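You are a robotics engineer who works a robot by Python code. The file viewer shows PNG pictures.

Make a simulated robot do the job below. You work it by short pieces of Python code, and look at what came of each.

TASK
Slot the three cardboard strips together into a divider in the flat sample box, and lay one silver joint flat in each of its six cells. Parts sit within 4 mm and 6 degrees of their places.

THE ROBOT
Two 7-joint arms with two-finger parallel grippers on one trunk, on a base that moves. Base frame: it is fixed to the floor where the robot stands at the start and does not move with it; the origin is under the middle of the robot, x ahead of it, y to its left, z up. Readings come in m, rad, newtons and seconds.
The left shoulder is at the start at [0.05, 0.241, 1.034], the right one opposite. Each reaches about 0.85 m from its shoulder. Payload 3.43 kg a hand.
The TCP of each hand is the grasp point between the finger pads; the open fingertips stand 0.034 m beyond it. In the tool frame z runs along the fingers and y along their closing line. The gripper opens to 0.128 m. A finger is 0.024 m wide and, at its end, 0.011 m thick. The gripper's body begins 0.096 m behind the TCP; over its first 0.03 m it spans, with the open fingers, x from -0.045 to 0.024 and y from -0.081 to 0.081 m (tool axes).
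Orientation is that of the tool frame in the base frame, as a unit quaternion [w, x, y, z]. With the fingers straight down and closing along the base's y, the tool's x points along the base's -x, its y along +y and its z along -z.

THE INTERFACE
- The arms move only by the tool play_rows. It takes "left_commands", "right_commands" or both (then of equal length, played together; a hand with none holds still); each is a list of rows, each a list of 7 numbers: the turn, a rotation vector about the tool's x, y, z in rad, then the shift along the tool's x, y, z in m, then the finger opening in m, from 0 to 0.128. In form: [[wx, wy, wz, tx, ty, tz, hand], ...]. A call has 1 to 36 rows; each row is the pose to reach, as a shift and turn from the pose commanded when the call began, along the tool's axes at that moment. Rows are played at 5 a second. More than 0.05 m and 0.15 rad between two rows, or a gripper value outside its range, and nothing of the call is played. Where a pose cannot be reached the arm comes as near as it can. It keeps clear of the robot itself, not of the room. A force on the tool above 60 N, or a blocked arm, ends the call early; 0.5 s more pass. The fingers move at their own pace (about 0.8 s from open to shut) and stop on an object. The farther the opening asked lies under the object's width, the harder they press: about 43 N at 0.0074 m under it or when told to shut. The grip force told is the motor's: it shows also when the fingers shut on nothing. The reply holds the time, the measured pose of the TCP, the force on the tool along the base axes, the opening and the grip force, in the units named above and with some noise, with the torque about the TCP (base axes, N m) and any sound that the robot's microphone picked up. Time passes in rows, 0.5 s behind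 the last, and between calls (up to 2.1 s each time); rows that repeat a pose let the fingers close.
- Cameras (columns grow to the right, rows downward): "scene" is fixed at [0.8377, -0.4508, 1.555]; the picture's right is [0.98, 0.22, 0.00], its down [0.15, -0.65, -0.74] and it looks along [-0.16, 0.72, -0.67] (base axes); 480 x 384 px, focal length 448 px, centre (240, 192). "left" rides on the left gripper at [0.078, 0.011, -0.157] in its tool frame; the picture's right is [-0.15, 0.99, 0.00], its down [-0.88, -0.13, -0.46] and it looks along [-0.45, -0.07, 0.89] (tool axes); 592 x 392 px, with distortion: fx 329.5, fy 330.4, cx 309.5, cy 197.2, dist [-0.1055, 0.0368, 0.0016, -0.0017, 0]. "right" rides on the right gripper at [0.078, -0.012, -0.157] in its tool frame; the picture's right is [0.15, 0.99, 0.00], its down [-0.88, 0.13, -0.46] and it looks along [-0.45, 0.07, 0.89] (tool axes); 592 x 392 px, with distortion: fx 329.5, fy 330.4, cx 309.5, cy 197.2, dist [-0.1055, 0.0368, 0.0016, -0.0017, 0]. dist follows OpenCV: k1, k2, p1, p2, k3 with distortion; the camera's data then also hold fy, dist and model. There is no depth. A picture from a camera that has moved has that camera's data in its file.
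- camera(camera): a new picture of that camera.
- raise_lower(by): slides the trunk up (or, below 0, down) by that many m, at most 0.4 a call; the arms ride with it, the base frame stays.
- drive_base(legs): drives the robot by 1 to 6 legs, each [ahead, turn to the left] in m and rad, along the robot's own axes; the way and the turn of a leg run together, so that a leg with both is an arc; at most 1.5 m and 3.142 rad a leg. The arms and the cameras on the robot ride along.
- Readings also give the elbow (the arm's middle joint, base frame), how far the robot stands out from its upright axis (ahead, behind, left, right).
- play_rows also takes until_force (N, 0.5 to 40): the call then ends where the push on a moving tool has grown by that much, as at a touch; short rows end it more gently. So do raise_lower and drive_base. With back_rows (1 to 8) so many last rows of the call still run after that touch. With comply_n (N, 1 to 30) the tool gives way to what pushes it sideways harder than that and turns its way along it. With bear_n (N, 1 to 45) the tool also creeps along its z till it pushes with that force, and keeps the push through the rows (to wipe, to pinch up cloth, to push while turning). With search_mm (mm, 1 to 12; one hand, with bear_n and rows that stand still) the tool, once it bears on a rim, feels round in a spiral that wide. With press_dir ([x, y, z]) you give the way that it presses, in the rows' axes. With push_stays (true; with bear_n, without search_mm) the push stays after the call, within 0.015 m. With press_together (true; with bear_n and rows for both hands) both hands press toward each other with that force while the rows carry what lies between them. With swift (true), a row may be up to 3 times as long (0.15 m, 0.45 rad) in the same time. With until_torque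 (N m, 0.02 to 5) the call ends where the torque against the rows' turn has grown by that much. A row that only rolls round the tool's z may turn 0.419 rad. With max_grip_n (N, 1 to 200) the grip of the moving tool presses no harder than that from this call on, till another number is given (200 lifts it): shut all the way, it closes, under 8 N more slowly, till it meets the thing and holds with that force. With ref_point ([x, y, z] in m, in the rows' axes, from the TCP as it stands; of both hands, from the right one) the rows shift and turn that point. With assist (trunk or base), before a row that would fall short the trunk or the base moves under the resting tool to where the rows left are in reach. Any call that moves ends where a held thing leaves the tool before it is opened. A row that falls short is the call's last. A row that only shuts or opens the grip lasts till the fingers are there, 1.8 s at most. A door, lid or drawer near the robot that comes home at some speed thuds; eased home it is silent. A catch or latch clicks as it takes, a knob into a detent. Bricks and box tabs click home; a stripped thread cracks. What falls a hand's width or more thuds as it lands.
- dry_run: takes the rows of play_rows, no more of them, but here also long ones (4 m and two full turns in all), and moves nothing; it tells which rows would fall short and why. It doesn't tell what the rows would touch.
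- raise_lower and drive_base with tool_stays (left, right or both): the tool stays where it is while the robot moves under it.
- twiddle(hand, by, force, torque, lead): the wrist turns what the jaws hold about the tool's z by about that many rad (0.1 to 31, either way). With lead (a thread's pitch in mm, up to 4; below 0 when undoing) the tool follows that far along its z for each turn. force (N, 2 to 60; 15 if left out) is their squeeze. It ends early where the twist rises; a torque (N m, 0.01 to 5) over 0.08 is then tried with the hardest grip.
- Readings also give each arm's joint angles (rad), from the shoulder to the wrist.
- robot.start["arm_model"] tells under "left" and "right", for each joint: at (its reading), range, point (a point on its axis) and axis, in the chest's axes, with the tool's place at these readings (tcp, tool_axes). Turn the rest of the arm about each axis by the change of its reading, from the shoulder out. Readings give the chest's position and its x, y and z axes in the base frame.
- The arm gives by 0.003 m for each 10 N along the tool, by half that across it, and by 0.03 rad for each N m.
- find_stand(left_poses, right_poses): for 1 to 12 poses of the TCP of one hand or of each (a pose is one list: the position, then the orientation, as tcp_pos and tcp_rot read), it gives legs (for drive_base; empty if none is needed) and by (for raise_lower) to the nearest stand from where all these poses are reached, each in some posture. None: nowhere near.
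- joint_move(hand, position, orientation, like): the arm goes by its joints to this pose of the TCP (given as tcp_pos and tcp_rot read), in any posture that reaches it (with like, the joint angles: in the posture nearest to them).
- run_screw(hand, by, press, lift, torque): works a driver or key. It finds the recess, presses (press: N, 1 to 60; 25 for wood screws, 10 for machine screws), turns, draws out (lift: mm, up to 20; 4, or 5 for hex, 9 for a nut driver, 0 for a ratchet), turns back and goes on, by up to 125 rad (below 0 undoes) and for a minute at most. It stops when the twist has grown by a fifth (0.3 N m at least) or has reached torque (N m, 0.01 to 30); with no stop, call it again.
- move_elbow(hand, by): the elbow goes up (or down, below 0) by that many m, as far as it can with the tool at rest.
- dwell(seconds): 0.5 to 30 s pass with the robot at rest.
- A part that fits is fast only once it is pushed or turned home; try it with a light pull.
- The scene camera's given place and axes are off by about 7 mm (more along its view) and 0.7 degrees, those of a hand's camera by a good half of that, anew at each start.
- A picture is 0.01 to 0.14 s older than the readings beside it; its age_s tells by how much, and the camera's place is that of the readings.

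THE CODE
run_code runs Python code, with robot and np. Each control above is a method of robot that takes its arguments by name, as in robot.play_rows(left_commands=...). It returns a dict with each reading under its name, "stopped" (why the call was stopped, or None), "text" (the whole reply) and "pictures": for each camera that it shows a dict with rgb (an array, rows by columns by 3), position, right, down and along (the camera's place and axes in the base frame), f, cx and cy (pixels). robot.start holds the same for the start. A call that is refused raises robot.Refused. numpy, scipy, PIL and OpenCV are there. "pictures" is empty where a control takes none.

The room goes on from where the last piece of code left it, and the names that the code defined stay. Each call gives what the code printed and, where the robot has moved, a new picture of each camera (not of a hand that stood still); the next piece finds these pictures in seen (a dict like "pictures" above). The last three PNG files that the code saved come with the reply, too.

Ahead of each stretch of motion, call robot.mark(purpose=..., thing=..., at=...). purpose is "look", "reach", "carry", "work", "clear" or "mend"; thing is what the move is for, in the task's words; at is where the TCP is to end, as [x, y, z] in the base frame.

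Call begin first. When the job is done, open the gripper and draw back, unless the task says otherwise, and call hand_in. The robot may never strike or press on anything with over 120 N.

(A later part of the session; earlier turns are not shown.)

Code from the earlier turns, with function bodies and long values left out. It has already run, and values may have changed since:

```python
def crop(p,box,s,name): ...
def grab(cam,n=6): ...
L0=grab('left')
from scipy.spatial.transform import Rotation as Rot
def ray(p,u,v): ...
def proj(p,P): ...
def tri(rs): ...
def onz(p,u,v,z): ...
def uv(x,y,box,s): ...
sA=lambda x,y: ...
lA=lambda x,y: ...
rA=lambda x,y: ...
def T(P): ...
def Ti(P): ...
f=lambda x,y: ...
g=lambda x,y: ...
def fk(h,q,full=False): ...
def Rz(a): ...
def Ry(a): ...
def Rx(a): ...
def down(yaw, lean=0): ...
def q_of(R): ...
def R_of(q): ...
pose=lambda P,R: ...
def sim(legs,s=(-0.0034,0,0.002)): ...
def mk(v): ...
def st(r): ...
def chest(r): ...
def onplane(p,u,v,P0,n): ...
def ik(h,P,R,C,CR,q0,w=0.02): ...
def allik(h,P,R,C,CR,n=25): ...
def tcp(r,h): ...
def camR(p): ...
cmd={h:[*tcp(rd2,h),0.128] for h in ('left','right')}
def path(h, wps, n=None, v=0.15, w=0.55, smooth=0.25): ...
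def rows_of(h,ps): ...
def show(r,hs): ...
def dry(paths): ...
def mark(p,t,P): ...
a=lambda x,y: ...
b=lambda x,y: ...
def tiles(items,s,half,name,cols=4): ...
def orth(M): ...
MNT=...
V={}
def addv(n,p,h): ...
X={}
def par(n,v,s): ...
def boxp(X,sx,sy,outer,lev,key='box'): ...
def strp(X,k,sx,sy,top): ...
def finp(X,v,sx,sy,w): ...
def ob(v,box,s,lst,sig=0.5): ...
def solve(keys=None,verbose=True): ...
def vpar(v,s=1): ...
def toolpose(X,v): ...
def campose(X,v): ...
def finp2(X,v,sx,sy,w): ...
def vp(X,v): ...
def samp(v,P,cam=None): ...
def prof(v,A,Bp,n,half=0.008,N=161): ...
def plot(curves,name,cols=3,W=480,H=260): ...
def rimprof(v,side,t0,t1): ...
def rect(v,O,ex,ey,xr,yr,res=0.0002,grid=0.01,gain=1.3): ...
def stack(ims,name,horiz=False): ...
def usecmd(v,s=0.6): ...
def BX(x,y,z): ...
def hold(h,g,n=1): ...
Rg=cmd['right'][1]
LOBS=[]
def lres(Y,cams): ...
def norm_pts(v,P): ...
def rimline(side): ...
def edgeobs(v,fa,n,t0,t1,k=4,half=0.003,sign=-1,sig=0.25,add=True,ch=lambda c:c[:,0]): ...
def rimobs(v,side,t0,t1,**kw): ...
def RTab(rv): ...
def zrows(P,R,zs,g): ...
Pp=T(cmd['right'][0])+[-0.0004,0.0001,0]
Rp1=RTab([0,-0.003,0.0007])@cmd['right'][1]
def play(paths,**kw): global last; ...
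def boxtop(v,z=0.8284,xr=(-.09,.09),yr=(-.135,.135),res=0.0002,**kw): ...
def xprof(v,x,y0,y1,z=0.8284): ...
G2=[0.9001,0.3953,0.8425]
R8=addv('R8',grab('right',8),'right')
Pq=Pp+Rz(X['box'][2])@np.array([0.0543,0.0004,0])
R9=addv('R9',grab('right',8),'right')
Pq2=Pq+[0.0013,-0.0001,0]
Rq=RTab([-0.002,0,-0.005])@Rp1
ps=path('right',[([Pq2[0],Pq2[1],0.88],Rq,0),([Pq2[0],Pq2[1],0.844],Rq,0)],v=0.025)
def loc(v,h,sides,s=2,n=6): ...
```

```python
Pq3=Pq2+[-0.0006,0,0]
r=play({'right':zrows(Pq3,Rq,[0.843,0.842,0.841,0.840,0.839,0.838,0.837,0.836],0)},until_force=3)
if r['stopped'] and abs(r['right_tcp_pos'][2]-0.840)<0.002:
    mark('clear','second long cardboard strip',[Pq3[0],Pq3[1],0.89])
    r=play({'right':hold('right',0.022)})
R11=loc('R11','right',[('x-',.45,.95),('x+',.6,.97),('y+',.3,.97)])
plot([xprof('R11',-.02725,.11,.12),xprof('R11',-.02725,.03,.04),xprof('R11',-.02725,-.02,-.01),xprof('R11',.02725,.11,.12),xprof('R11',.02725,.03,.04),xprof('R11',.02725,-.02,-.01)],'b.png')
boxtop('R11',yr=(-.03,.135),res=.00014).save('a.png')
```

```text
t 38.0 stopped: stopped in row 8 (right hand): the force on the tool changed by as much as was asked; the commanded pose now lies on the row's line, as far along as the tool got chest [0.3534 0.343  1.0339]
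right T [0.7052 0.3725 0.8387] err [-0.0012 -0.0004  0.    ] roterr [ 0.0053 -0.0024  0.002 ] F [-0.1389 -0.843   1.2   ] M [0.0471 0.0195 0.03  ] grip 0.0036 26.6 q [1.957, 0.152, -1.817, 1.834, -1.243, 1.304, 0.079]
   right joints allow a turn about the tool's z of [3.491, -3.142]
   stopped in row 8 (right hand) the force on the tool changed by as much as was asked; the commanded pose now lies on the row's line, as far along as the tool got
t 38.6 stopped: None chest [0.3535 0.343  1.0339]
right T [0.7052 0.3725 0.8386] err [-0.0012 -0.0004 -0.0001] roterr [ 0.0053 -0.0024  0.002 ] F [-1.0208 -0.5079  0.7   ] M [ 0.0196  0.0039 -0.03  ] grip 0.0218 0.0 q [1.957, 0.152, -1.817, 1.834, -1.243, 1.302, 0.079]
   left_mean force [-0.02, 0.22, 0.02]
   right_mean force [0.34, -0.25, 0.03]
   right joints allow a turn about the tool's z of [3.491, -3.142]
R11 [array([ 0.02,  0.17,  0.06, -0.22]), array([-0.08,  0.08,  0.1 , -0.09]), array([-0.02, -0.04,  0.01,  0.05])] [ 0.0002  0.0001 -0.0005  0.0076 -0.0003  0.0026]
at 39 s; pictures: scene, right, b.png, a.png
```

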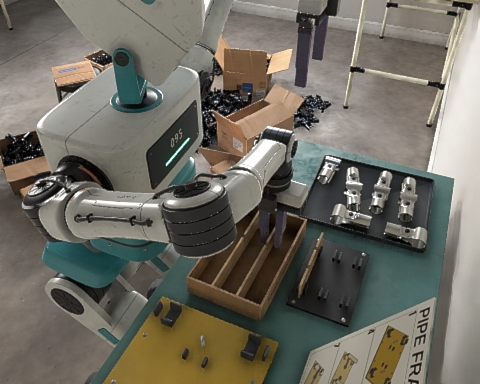

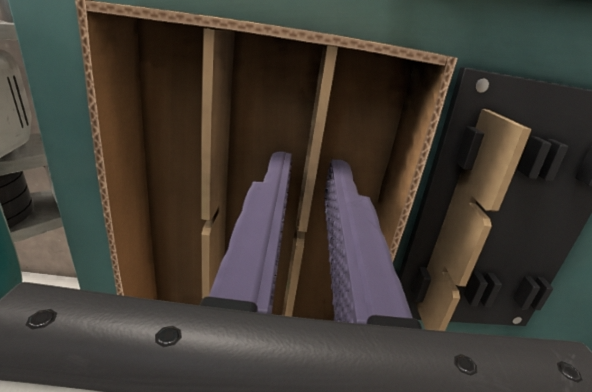

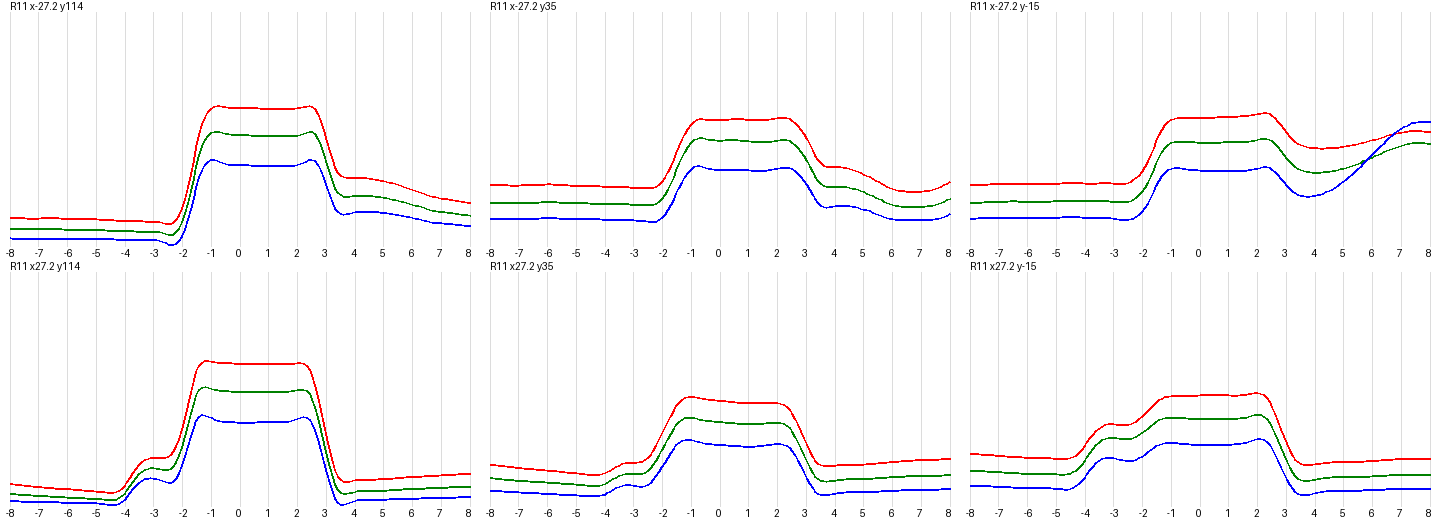

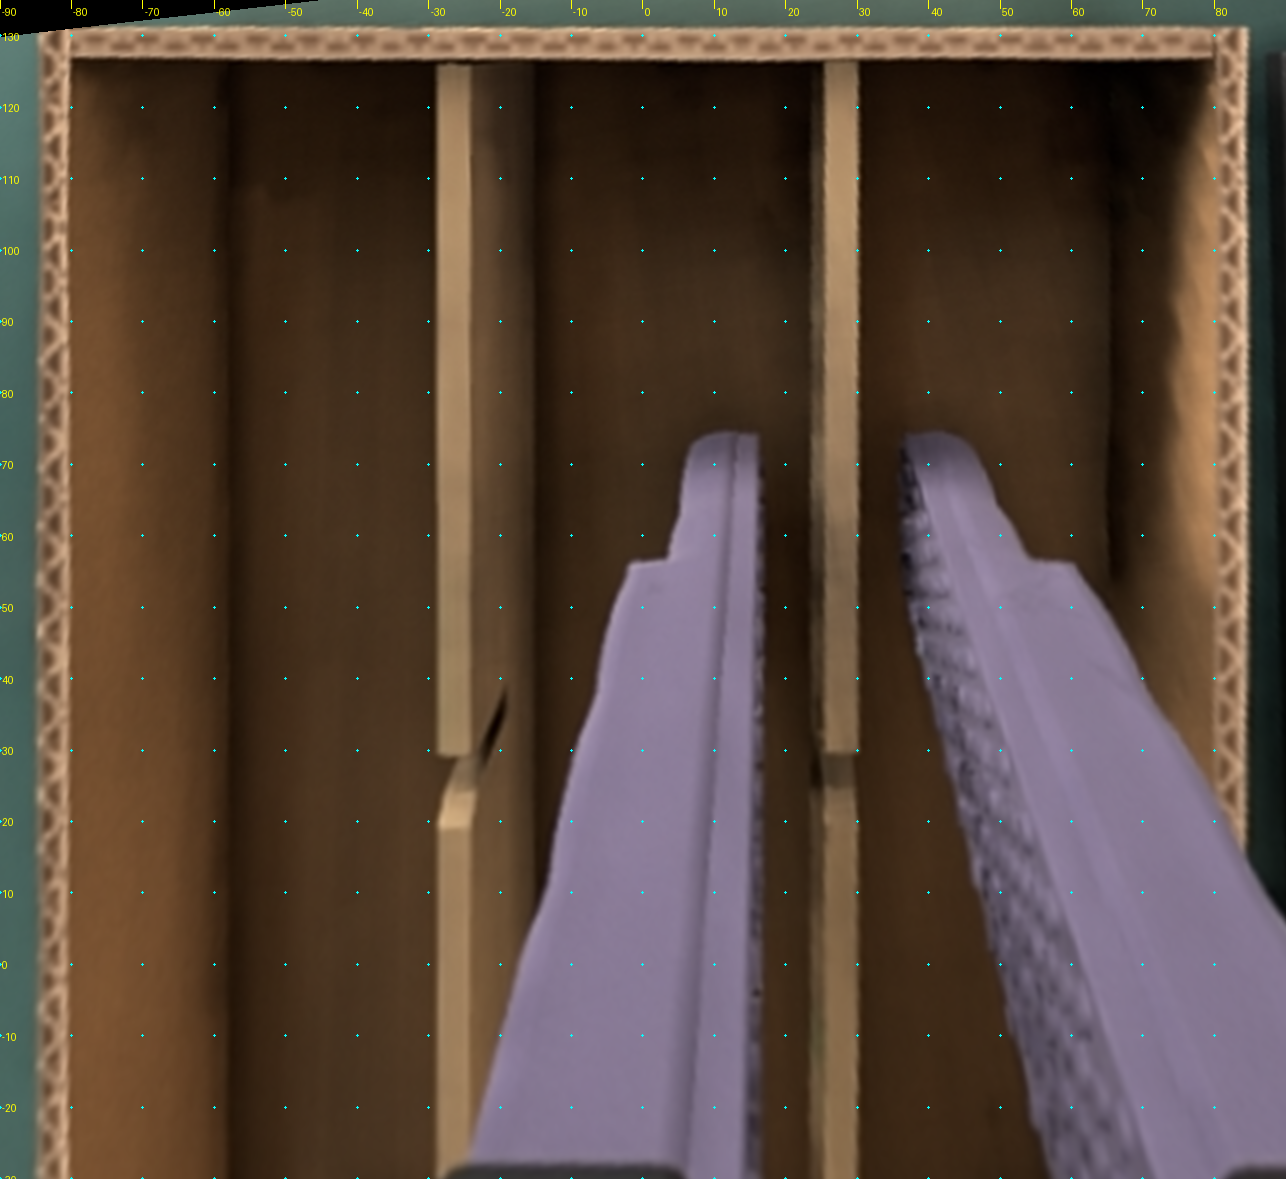

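```python
s_=X['s'];G3=np.array([s_[0],s_[1],0.8425])+Rz(s_[2])@np.array([-0.0002,-0.054,0]);print(G3)
Rg3=down(-np.pi/2-0.0105)
mark('reach','short cardboard strip',G3)
ps=path('right',[([Pq3[0],Pq3[1],0.905],Rq,.022),([G3[0],G3[1],0.905],Rg3,.022),(G3,Rg3,.022)],v=0.15,smooth=0.2)
dry({'right':ps})
r=play({'right':ps})
R12=addv('R12',grab('right',8),'right');usecmd('R12',2)
crop(R12,(0,0,450,320),3.2,'a.png')
C,CR=chest(r)
RHr=RTab([np.pi/2,0,0])@down(-np.pi/2);RHl=RTab([-np.pi/2,0,0])@down(np.pi/2)
q0=np.array(r['left_joint angles'])
for P in ([0.80,0.55,1.12],[0.82,0.47,1.10]):
  for like in ([1.3,0.9,-1.2,1.9,-0.9,0.7,-0.7],[1.8,1.1,-1.6,1.7,-1.2,0.9,-0.3]):
    q1,e,el=ik('left',Ti(P),RHl,C,CR,np.array(like));print(q1,e,el)
    print(np.array([T(C+CR@fk('left',q0+(q1-q0)*t)[0]) for t in np.linspace(0,1,7)]).T)
```

```text
[0.8088 0.289  0.8425]
every row is in reach
t 41.3 stopped: None chest [0.3543 0.3424 1.0345]
right T [0.8084 0.2882 0.8421] err [-0.0003 -0.0008 -0.0004] roterr [ 0.0003 -0.0028 -0.0022] F [-0.1389 -0.843   0.2   ] M [0.002  0.0412 0.    ] grip 0.0218 0.0 q [1.892, 0.37, -1.845, 1.656, -1.281, 1.398, -0.318]
   right joints allow a turn about the tool's z of [3.665, -2.618]
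[ 1.2089  1.1215 -0.7992  1.5865 -0.3165  1.2574 -1.1067] 1.4946032988928908e-05 [0.5368 0.8604 0.9952]
[[0.6862 0.6853 0.6928 0.7137 0.7456 0.7788 0.8   ]
 [0.6323 0.6827 0.7134 0.7179 0.6918 0.6345 0.55  ]
 [1.1306 1.1334 1.1234 1.109  1.1004 1.1044 1.12  ]]
[ 1.4456  1.1878 -1.1339  1.5864 -0.1627  1.229  -1.2292] 1.668882886079128e-05 [0.5264 0.868  1.0262]
[[0.6862 0.681  0.6861 0.7071 0.7408 0.7761 0.8   ]
 [0.6323 0.686  0.7177 0.7212 0.6929 0.6334 0.55  ]
 [1.1306 1.1342 1.1241 1.1101 1.1028 1.1076 1.12  ]]
[ 1.1917  0.9546 -0.8253  1.6532 -0.4554  1.0759 -1.0675] 1.2011948158490988e-05 [0.5771 0.8327 0.9763]
[[0.6862 0.6928 0.7092 0.74   0.7793 0.8121 0.82  ]
 [0.6323 0.6859 0.7149 0.7097 0.6649 0.5819 0.47  ]
 [1.1306 1.127  1.1091 1.088  1.0767 1.0823 1.1   ]]
[ 1.3067  1.0042 -0.9979  1.6532 -0.3379  1.0437 -1.1556] 1.653591225522065e-05 [0.5715 0.8407 0.9977]
[[0.6862 0.6908 0.7062 0.7369 0.7767 0.8101 0.82  ]
 [0.6323 0.6858 0.7141 0.7082 0.6629 0.58   0.47  ]
 [1.1306 1.1277 1.111  1.0917 1.082  1.0873 1.1   ]]
at 41 s; pictures: scene, right, a.png
```

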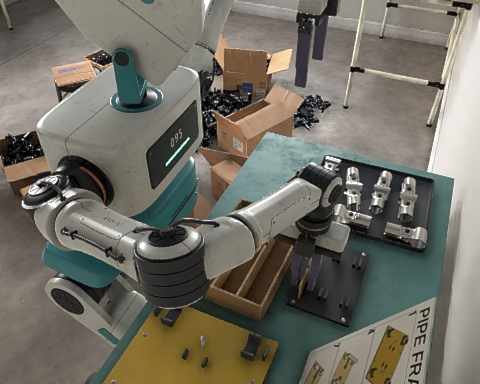

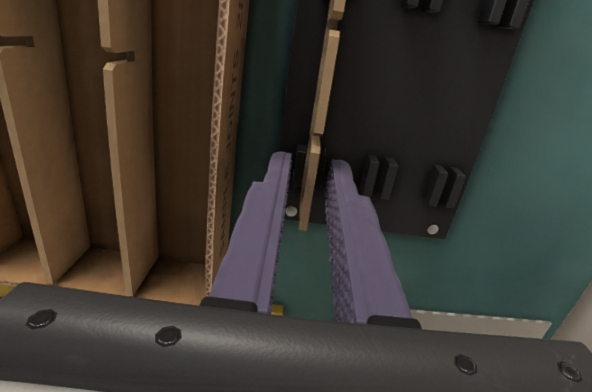

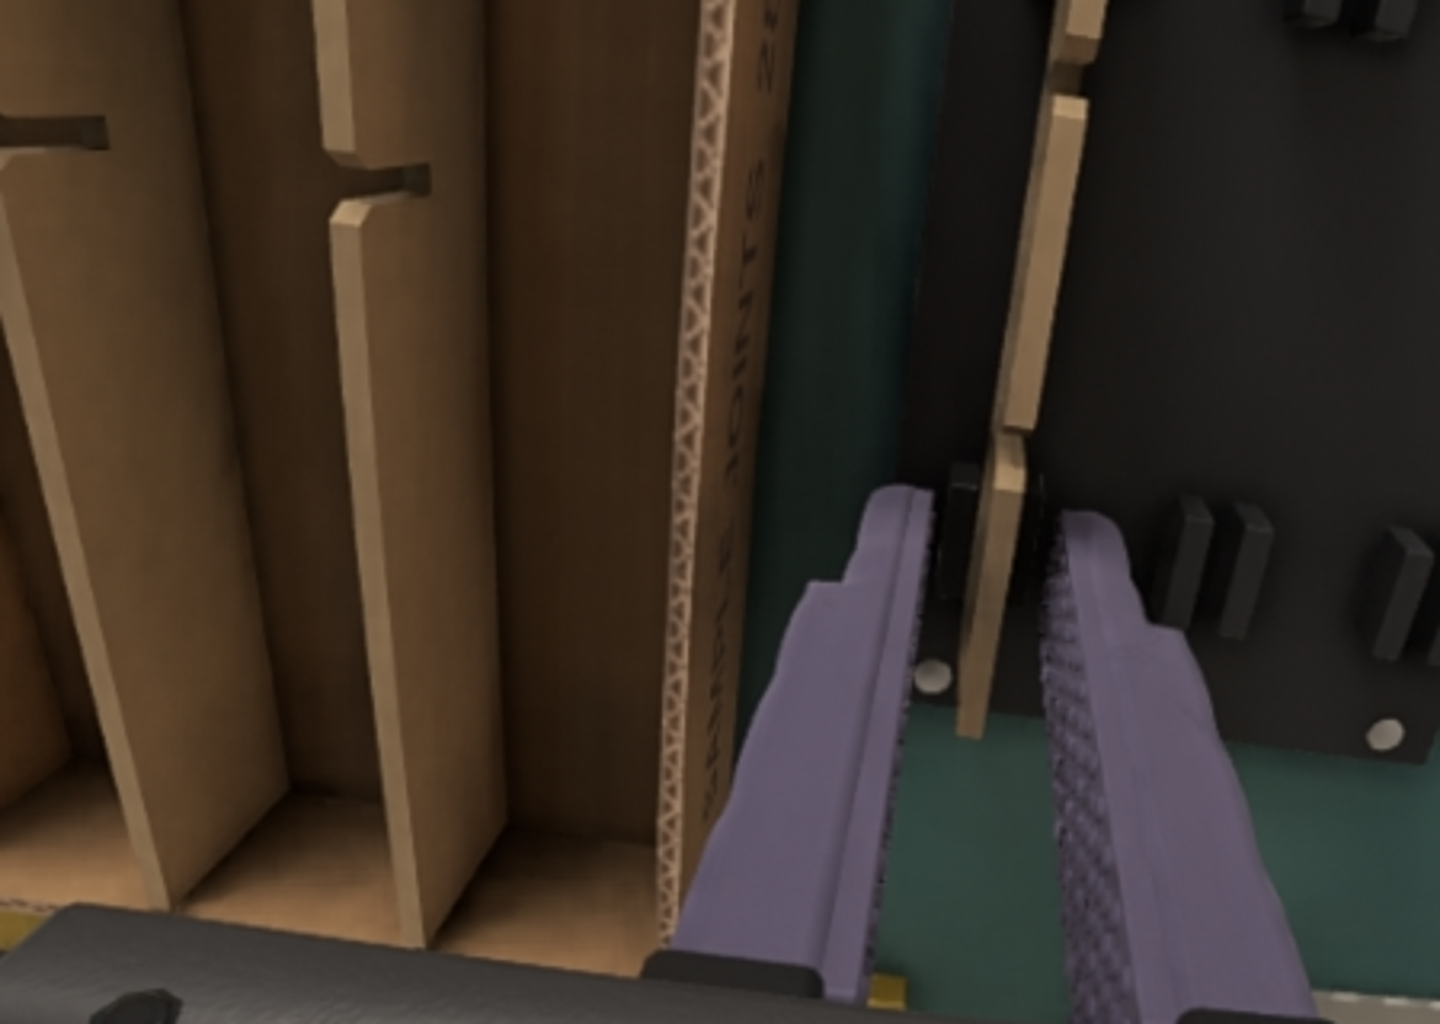

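```python
r=play({'right':hold('right',0.0)})
HR=np.array([0.80,0.29,1.03])
mark('carry','short cardboard strip',HR)
ps=path('right',[([G3[0],G3[1],0.90],Rg3,0),(HR,RHr,0)],v=0.12,w=0.55,smooth=0.2)
print(len(ps));dry({'right':ps})
r=play({'right':ps});print(T(r['right_elbow']))
```

```text
t 42.8 stopped: None chest [0.3543 0.3424 1.0345]
right T [0.8085 0.288  0.8419] err [-0.0003 -0.001  -0.0006] roterr [ 0.0003 -0.0028 -0.0022] F [-0.6458  0.6877 -0.4   ] M [-0.0137  0.0177  0.    ] grip 0.0036 26.2 q [1.892, 0.372, -1.845, 1.658, -1.283, 1.396, -0.318]
   left_mean force [-0.08, -0.1, -0.1]
   right_mean force [0.02, 0.12, 0.0]
   right joints allow a turn about the tool's z of [3.665, -2.618]
19
every row is in reach
t 47.1 stopped: None chest [0.3541 0.3428 1.0363]
right T [0.8001 0.2886 1.0297] err [ 0.0001 -0.0014 -0.0003] roterr [ 0.0022 -0.0018 -0.0029] F [-0.0214 -0.9217 -0.4   ] M [-0.0079 -0.0118  0.    ] grip 0.0036 26.6 q [1.201, 1.019, -1.124, 1.873, -0.33, 0.768, -1.318]
   right joints allow a turn about the tool's z of [5.236, -2.269]
[ 0.5849 -0.1501  0.9782]
at 47 s; pictures: scene, right
```

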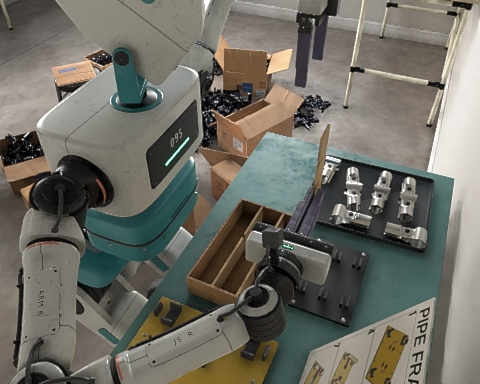

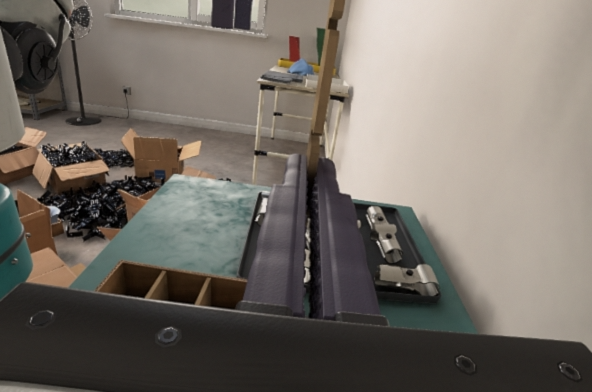

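```python
HL=np.array([0.80,0.3565,1.084]);Pre=np.array([0.80,0.46,1.084])
mark('reach','short cardboard strip',HL)
r=robot.joint_move(hand='left',position=[float(a) for a in Ti(Pre)],orientation=[float(a) for a in q_of(RHl)],like=[1.5,1.1,-1.3,1.7,-0.2,1.0,-1.3])
cmd['left']=[Ti(Pre),RHl,0.128];show(r,['left','right']);print(T(r['left_elbow']));last=r
L3=addv('L3',grab('left',8),'left');print(L3['Pt']);usecmd('L3',2)
crop(L3,(150,0,592,320),3.2,'a.png')
```

```text
t 51.5 stopped: None chest [0.3542 0.3412 1.0351]
left T [0.8    0.4592 1.0845] err [ 0.     -0.0008  0.0005] roterr [-0.0007 -0.0031  0.0002] F [ 0.6857 -0.374   0.2   ] M [ 0.0196  0.0039 -0.03  ] grip 0.128 0.0 q [1.827, 1.107, -1.745, 1.761, 0.099, 0.946, -1.532]
right T [0.7994 0.288  1.0281] err [-0.0006 -0.002  -0.0019] roterr [ 0.      0.     -0.0029] F [ 0.1748 -0.8829  0.5   ] M [-0.0079 -0.0118  0.    ] grip 0.0036 26.2 q [1.218, 1.025, -1.145, 1.874, -0.314, 0.766, -1.328]
[0.545  0.8553 1.07  ]
[0.8007 0.4602 1.0832]
at 51 s; pictures: scene, right, left, a.png
```

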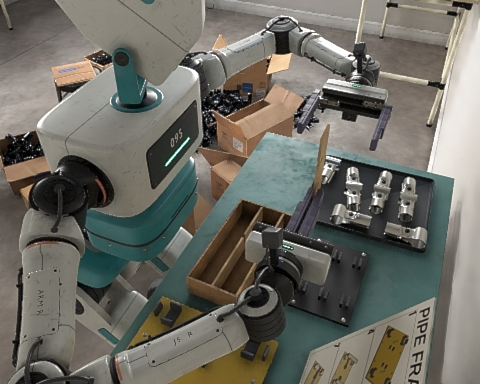

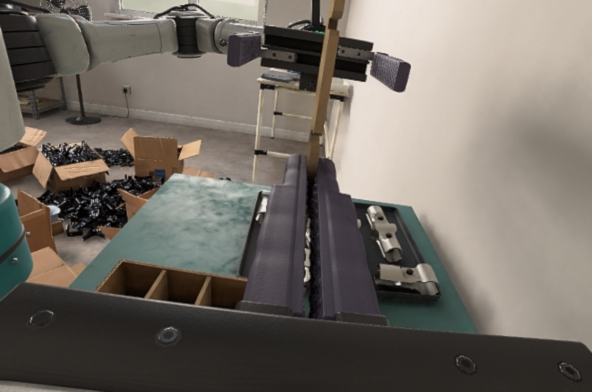

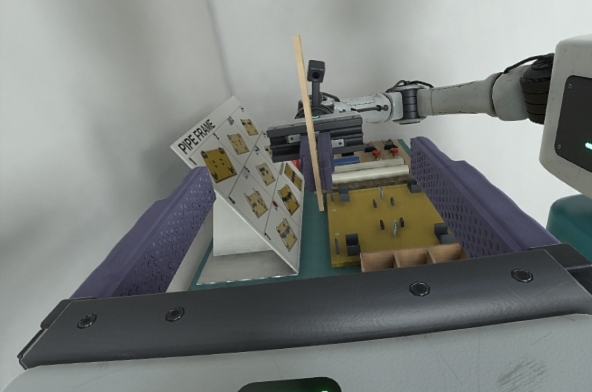

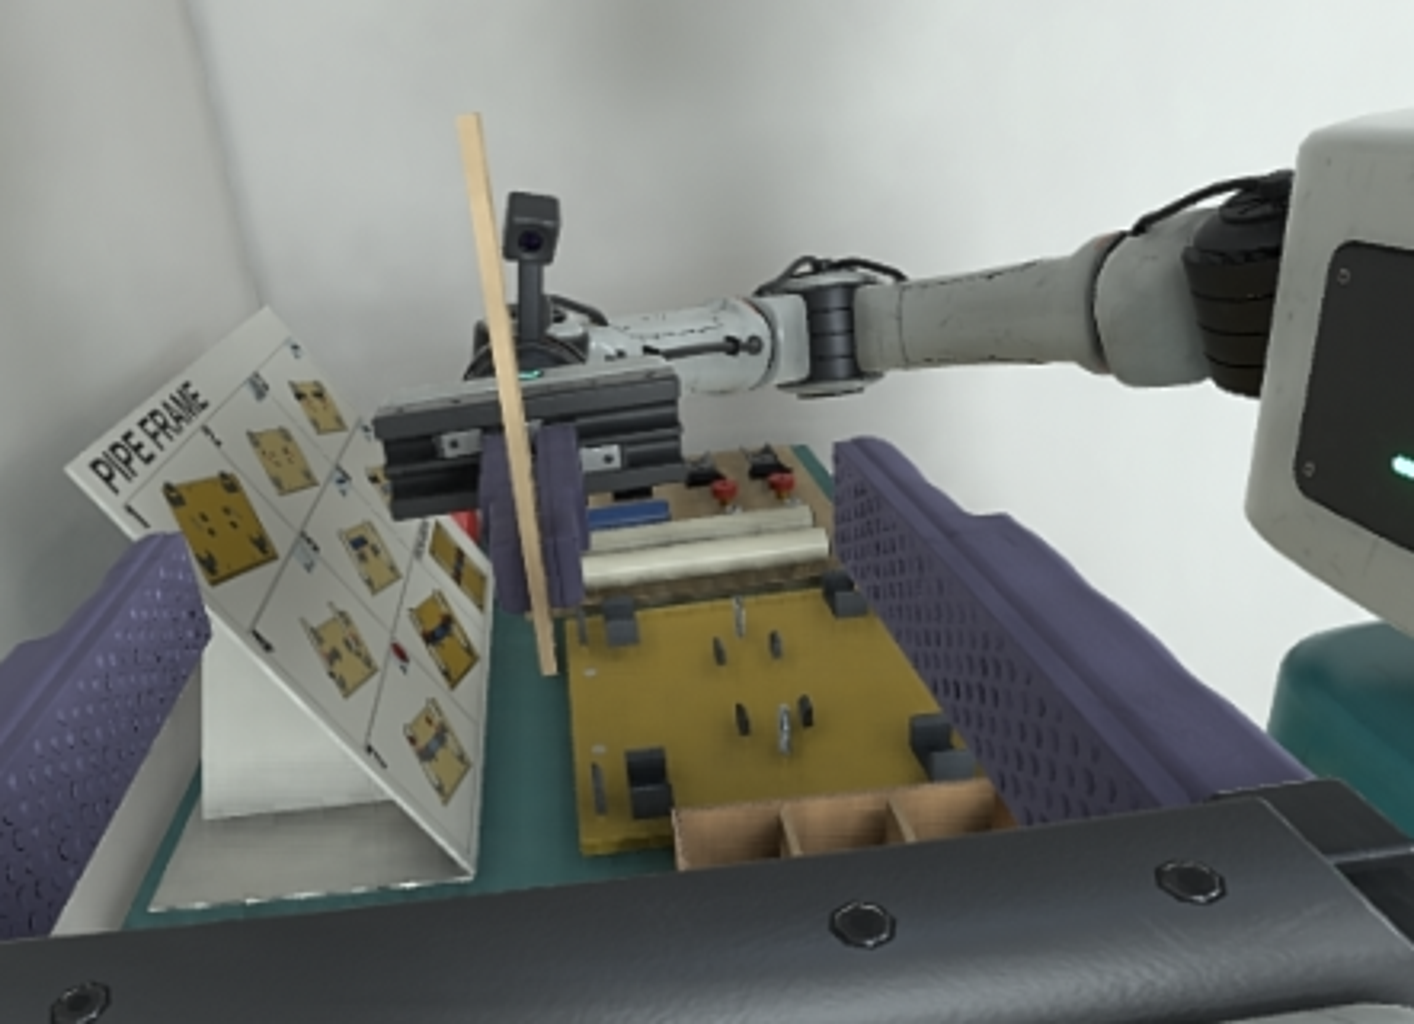

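```python
def toolcam(h):
    c=X[h];P,R=MNT[h];P=P+R@c[:3];R=R@Rot.from_rotvec(c[3:]).as_matrix()
    q={k:L0[k] for k in ('f','cx','cy','fy','dist')};q.update(position=P,right=R[:,0],down=R[:,1],along=R[:,2]);return q
tl=toolcam('left');print(tl['position'])
e1=onz(tl,*uv(467,113,(150,0),3.2),0.1145);e2=onz(tl,*uv(549,674,(150,0),3.2),0.1145);print(e1,e2,(e1+e2)/2,np.linalg.norm(e1-e2))
```

```text
[ 0.0782  0.0121 -0.1607]
[0.0784 0.0007 0.1145] [-0.0763  0.0005  0.1145] [0.001  0.0006 0.1145] 0.15476631916380082
at 51 s; pictures: none, as the robot has not moved
```

```python
HL=np.array([0.7995,0.355,1.084])
ps=path('left',[([0.7995,0.395,1.084],RHl,0.03),(HL,RHl,0.022)],v=0.08);dry({'left':ps})
r=play({'left':ps});show(r,['right'])
L4=addv('L4',grab('left',8),'left');usecmd('L4',2);R13=addv('R13',grab('right',8),'right');usecmd('R13',2)
crop(L4,(200,0,420,300),4.5,'a.png');crop(R13,(220,0,420,200),6,'b.png')
```

```text
every row is in reach
t 53.5 stopped: None chest [0.3542 0.3412 1.0353]
left T [0.7993 0.354  1.0834] err [-0.0002 -0.001  -0.0006] roterr [ 0.0004 -0.004   0.0011] F [0.0981 0.0194 0.8   ] M [0.0059 0.0216 0.03  ] grip 0.0218 0.0 q [1.798, 0.89, -1.705, 1.836, 0.141, 0.653, -1.566]
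   left joints allow a turn about the tool's z of [2.443, -5.061]
t 53.5 stopped: None chest [0.3542 0.3412 1.0353]
right T [0.7994 0.2881 1.0281] err [-0.0006 -0.0019 -0.0019] roterr [0.     0.     0.0011] F [ 0.6867  0.1359 -0.6   ] M [ 0.0137 -0.0177  0.02  ] grip 0.0036 26.4 q [1.218, 1.025, -1.145, 1.874, -0.314, 0.766, -1.328]
   left joints allow a turn about the tool's z of [2.443, -5.061]
at 54 s; pictures: scene, left, a.png, b.png
```

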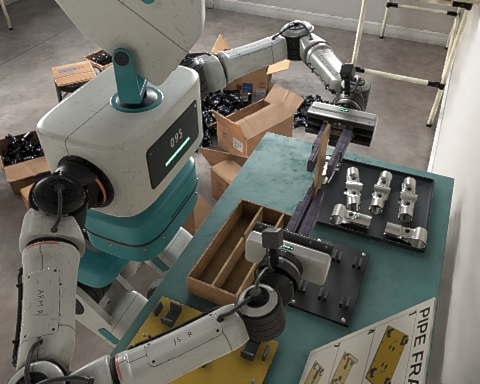

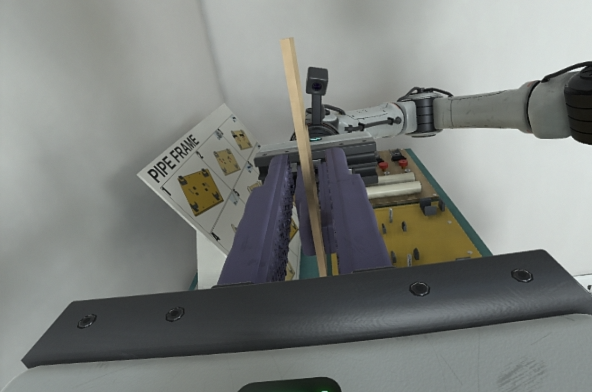

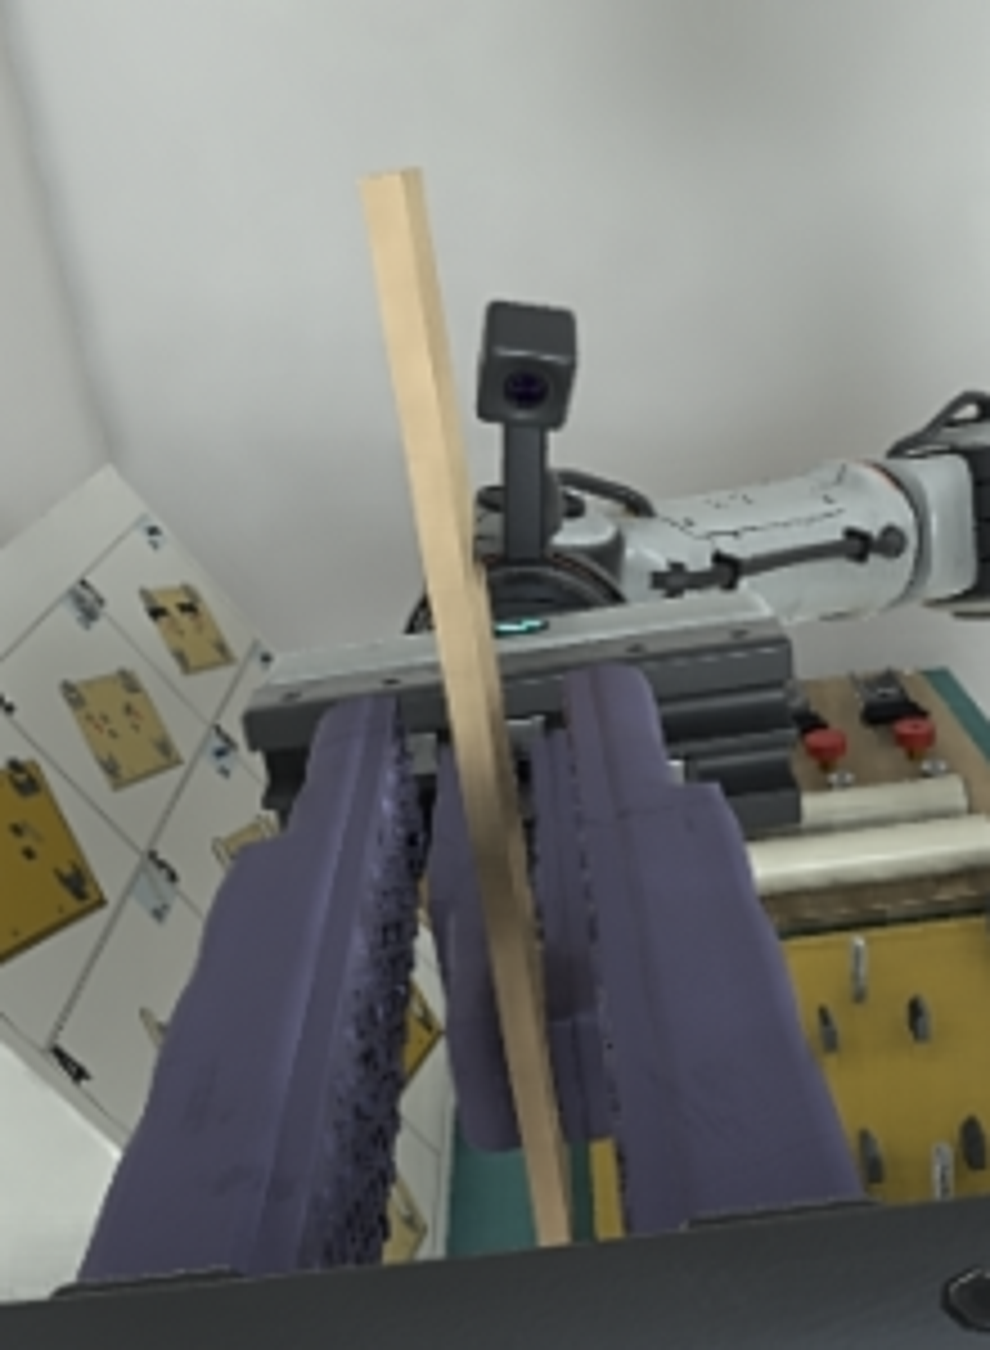

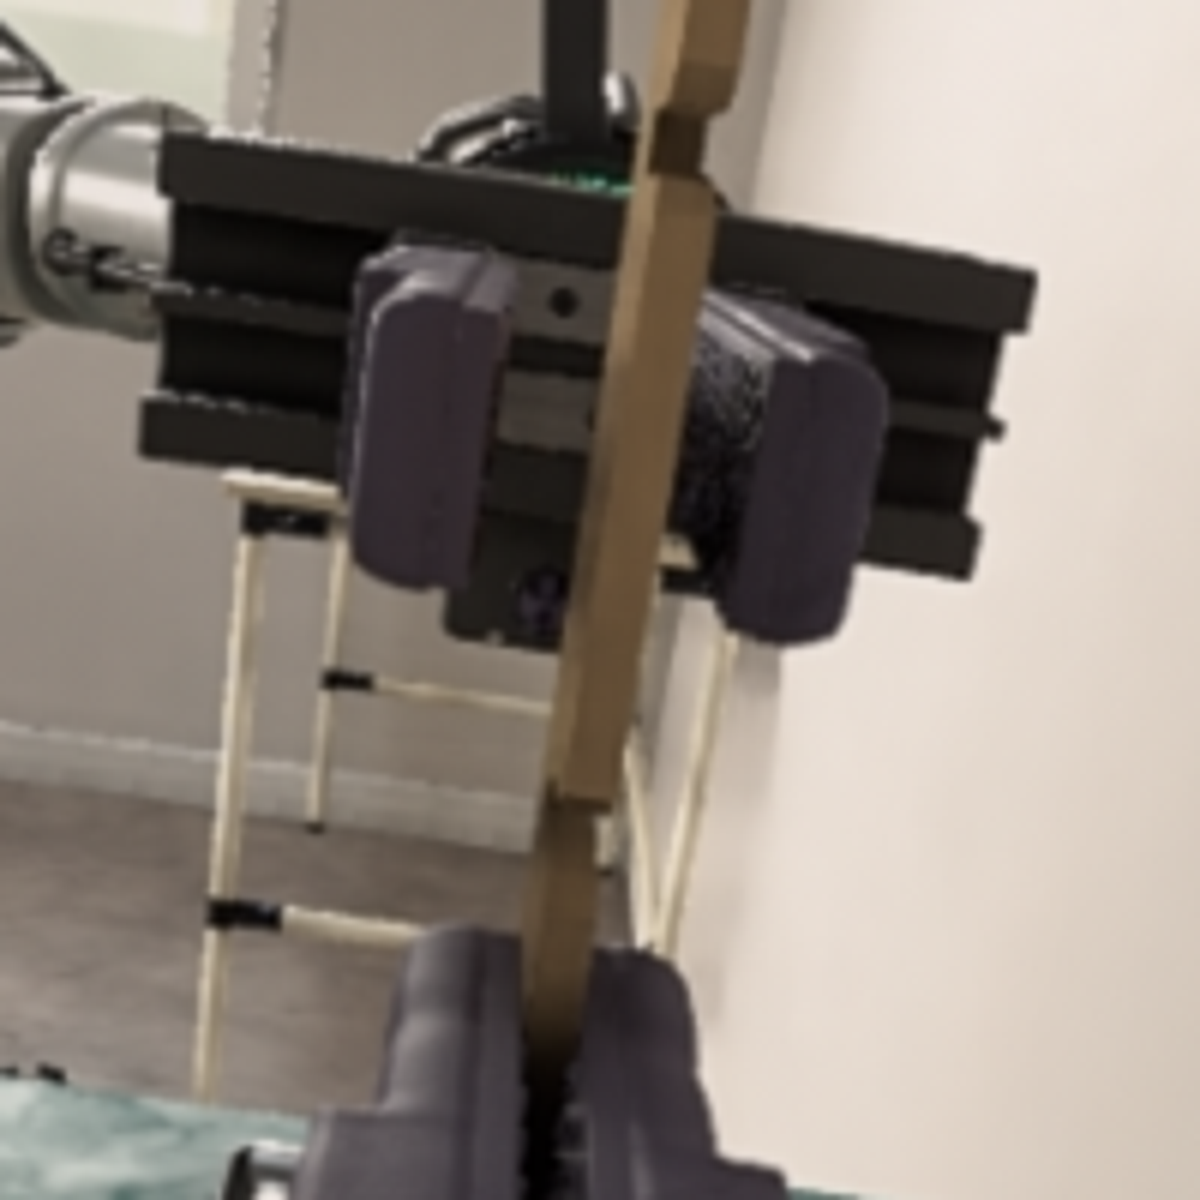

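```python
r=play({'left':hold('left',0.0)})
assert 0.002<r['left_grip_width']<0.005
RR=np.array([0.70,0.10,0.97]);RRr=RTab([np.pi/3,0,0])@down(-np.pi/2)
mark('clear','short cardboard strip',RR)
r=play({'right':hold('right',0.03)})
Ps=BX(0.0006,0.0243,0.893);Rs=down(X['box'][2])
pl=path('left',[(HL+[0,0.02,0],RHl,0),([Ps[0],Ps[1],0.95],Rs,0),(Ps,Rs,0)],v=0.07,w=0.55,smooth=0.25)
pr=path('right',[(HR+[0,-0.07,0],RHr,0.04),(RR,RRr,0.06)],v=0.12)
pr+= [pr[-1]]*(len(pl)-len(pr));print(len(pl))
dry({'left':pl,'right':pr})
```

```text
t 54.3 stopped: None chest [0.3542 0.3412 1.0353]
left T [0.7995 0.3541 1.0834] err [ 0.     -0.0009 -0.0006] roterr [ 0.0013 -0.0029  0.0022] F [1.825  0.5652 0.1   ] M [-0.0216  0.0059  0.01  ] grip 0.0035 43.2 q [1.798, 0.89, -1.703, 1.836, 0.141, 0.651, -1.566]
   left_mean force [0.47, -0.1, 0.09]
   right_mean force [-0.2, 0.26, -0.29]
   left joints allow a turn about the tool's z of [2.443, -5.061]
t 55.1 stopped: None chest [0.3542 0.3412 1.0353]
right T [0.7992 0.2881 1.0281] err [-0.0008 -0.0019 -0.0019] roterr [ 0.0002 -0.002  -0.0009] F [ 0.4711  0.1952 -0.1   ] M [ 0.0098  0.0019 -0.05  ] grip 0.0298 0.1 q [1.218, 1.025, -1.145, 1.873, -0.314, 0.768, -1.33]
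   left_mean force [0.5, -0.12, 0.29]
   right_mean force [-0.75, -0.09, -0.24]
   right joints allow a turn about the tool's z of [5.236, -2.269]
27
every row is in reach
at 55 s; pictures: scene, right, left
```

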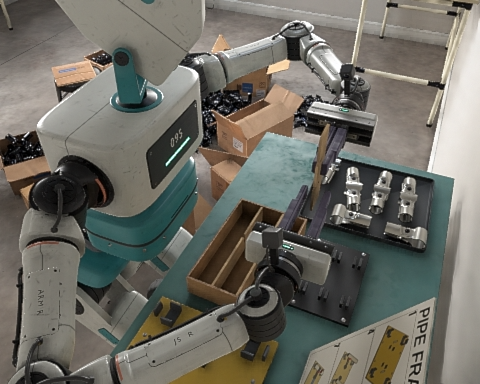

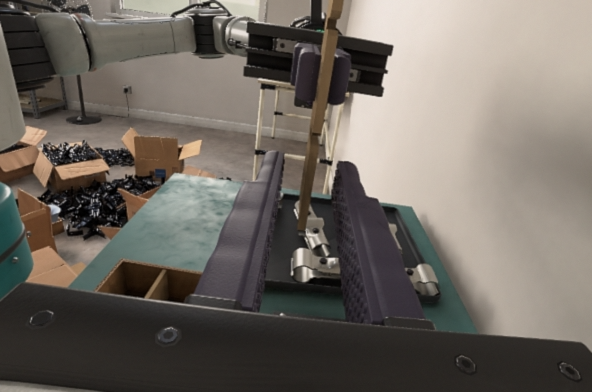

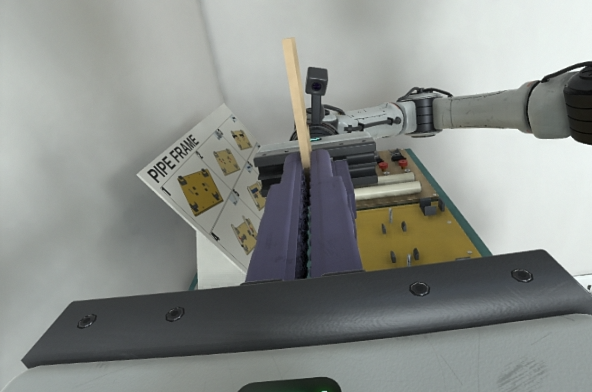

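```python
print([round(min((P+R@np.array([sx*.078,0,.054]))[2] for sx in (-1,1)),4) for P,R,_ in pl])
mark('carry','short cardboard strip',[Ps[0],Ps[1],0.838])
r=play({'left':pl,'right':pr});print(T(r['left_elbow']),T(r['right_elbow']))
L5=addv('L5',grab('left',8),'left');usecmd('L5',2);R14=addv('R14',grab('right',10),'right');usecmd('R14',2)
crop(L5,(0,0,592,320),2.6,'a.png');crop(R14,(170,20,430,200),5.5,'b.png')
```

```text
[np.float64(1.006), np.float64(1.005), np.float64(0.9991), np.float64(0.9906), np.float64(0.9813), np.float64(0.9724), np.float64(0.9641), np.float64(0.9563), np.float64(0.9489), np.float64(0.9422), np.float64(0.9359), np.float64(0.9302), np.float64(0.9249), np.float64(0.9202), np.float64(0.9159), np.float64(0.9121), np.float64(0.9086), np.float64(0.9055), np.float64(0.9028), np.float64(0.9002), np.float64(0.8973), np.float64(0.8909), np.float64(0.8804), np.float64(0.8667), np.float64(0.8529), np.float64(0.8425), np.float64(0.839)]
t 60.8 stopped: None chest [0.3535 0.3419 1.0343]
left T [0.6788 0.3439 0.8923] err [ 0.0003 -0.0003 -0.0007] roterr [ 0.0002 -0.002   0.0015] F [0.7275 0.9596 0.8   ] M [-0.0098 -0.0019  0.    ] grip 0.0035 43.6 q [2.304, 0.166, -1.948, 1.932, -0.922, 1.168, -1.707]
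right T [0.7005 0.0989 0.9697] err [ 0.0005 -0.0011 -0.0003] roterr [ 0.0025 -0.0033  0.0004] F [0.236  0.3526 0.3   ] M [-0.004  -0.0314  0.01  ] grip 0.0597 0.1 q [1.211, 1.62, -1.049, 2.007, -0.513, 1.288, -1.234]
   left joints allow a turn about the tool's z of [1.396, -2.967]
   right joints allow a turn about the tool's z of [4.189, -1.745]
[0.6323 0.6182 1.2355] [ 0.4196 -0.2067  1.0435]
at 61 s; pictures: scene, right, left, a.png, b.png
```

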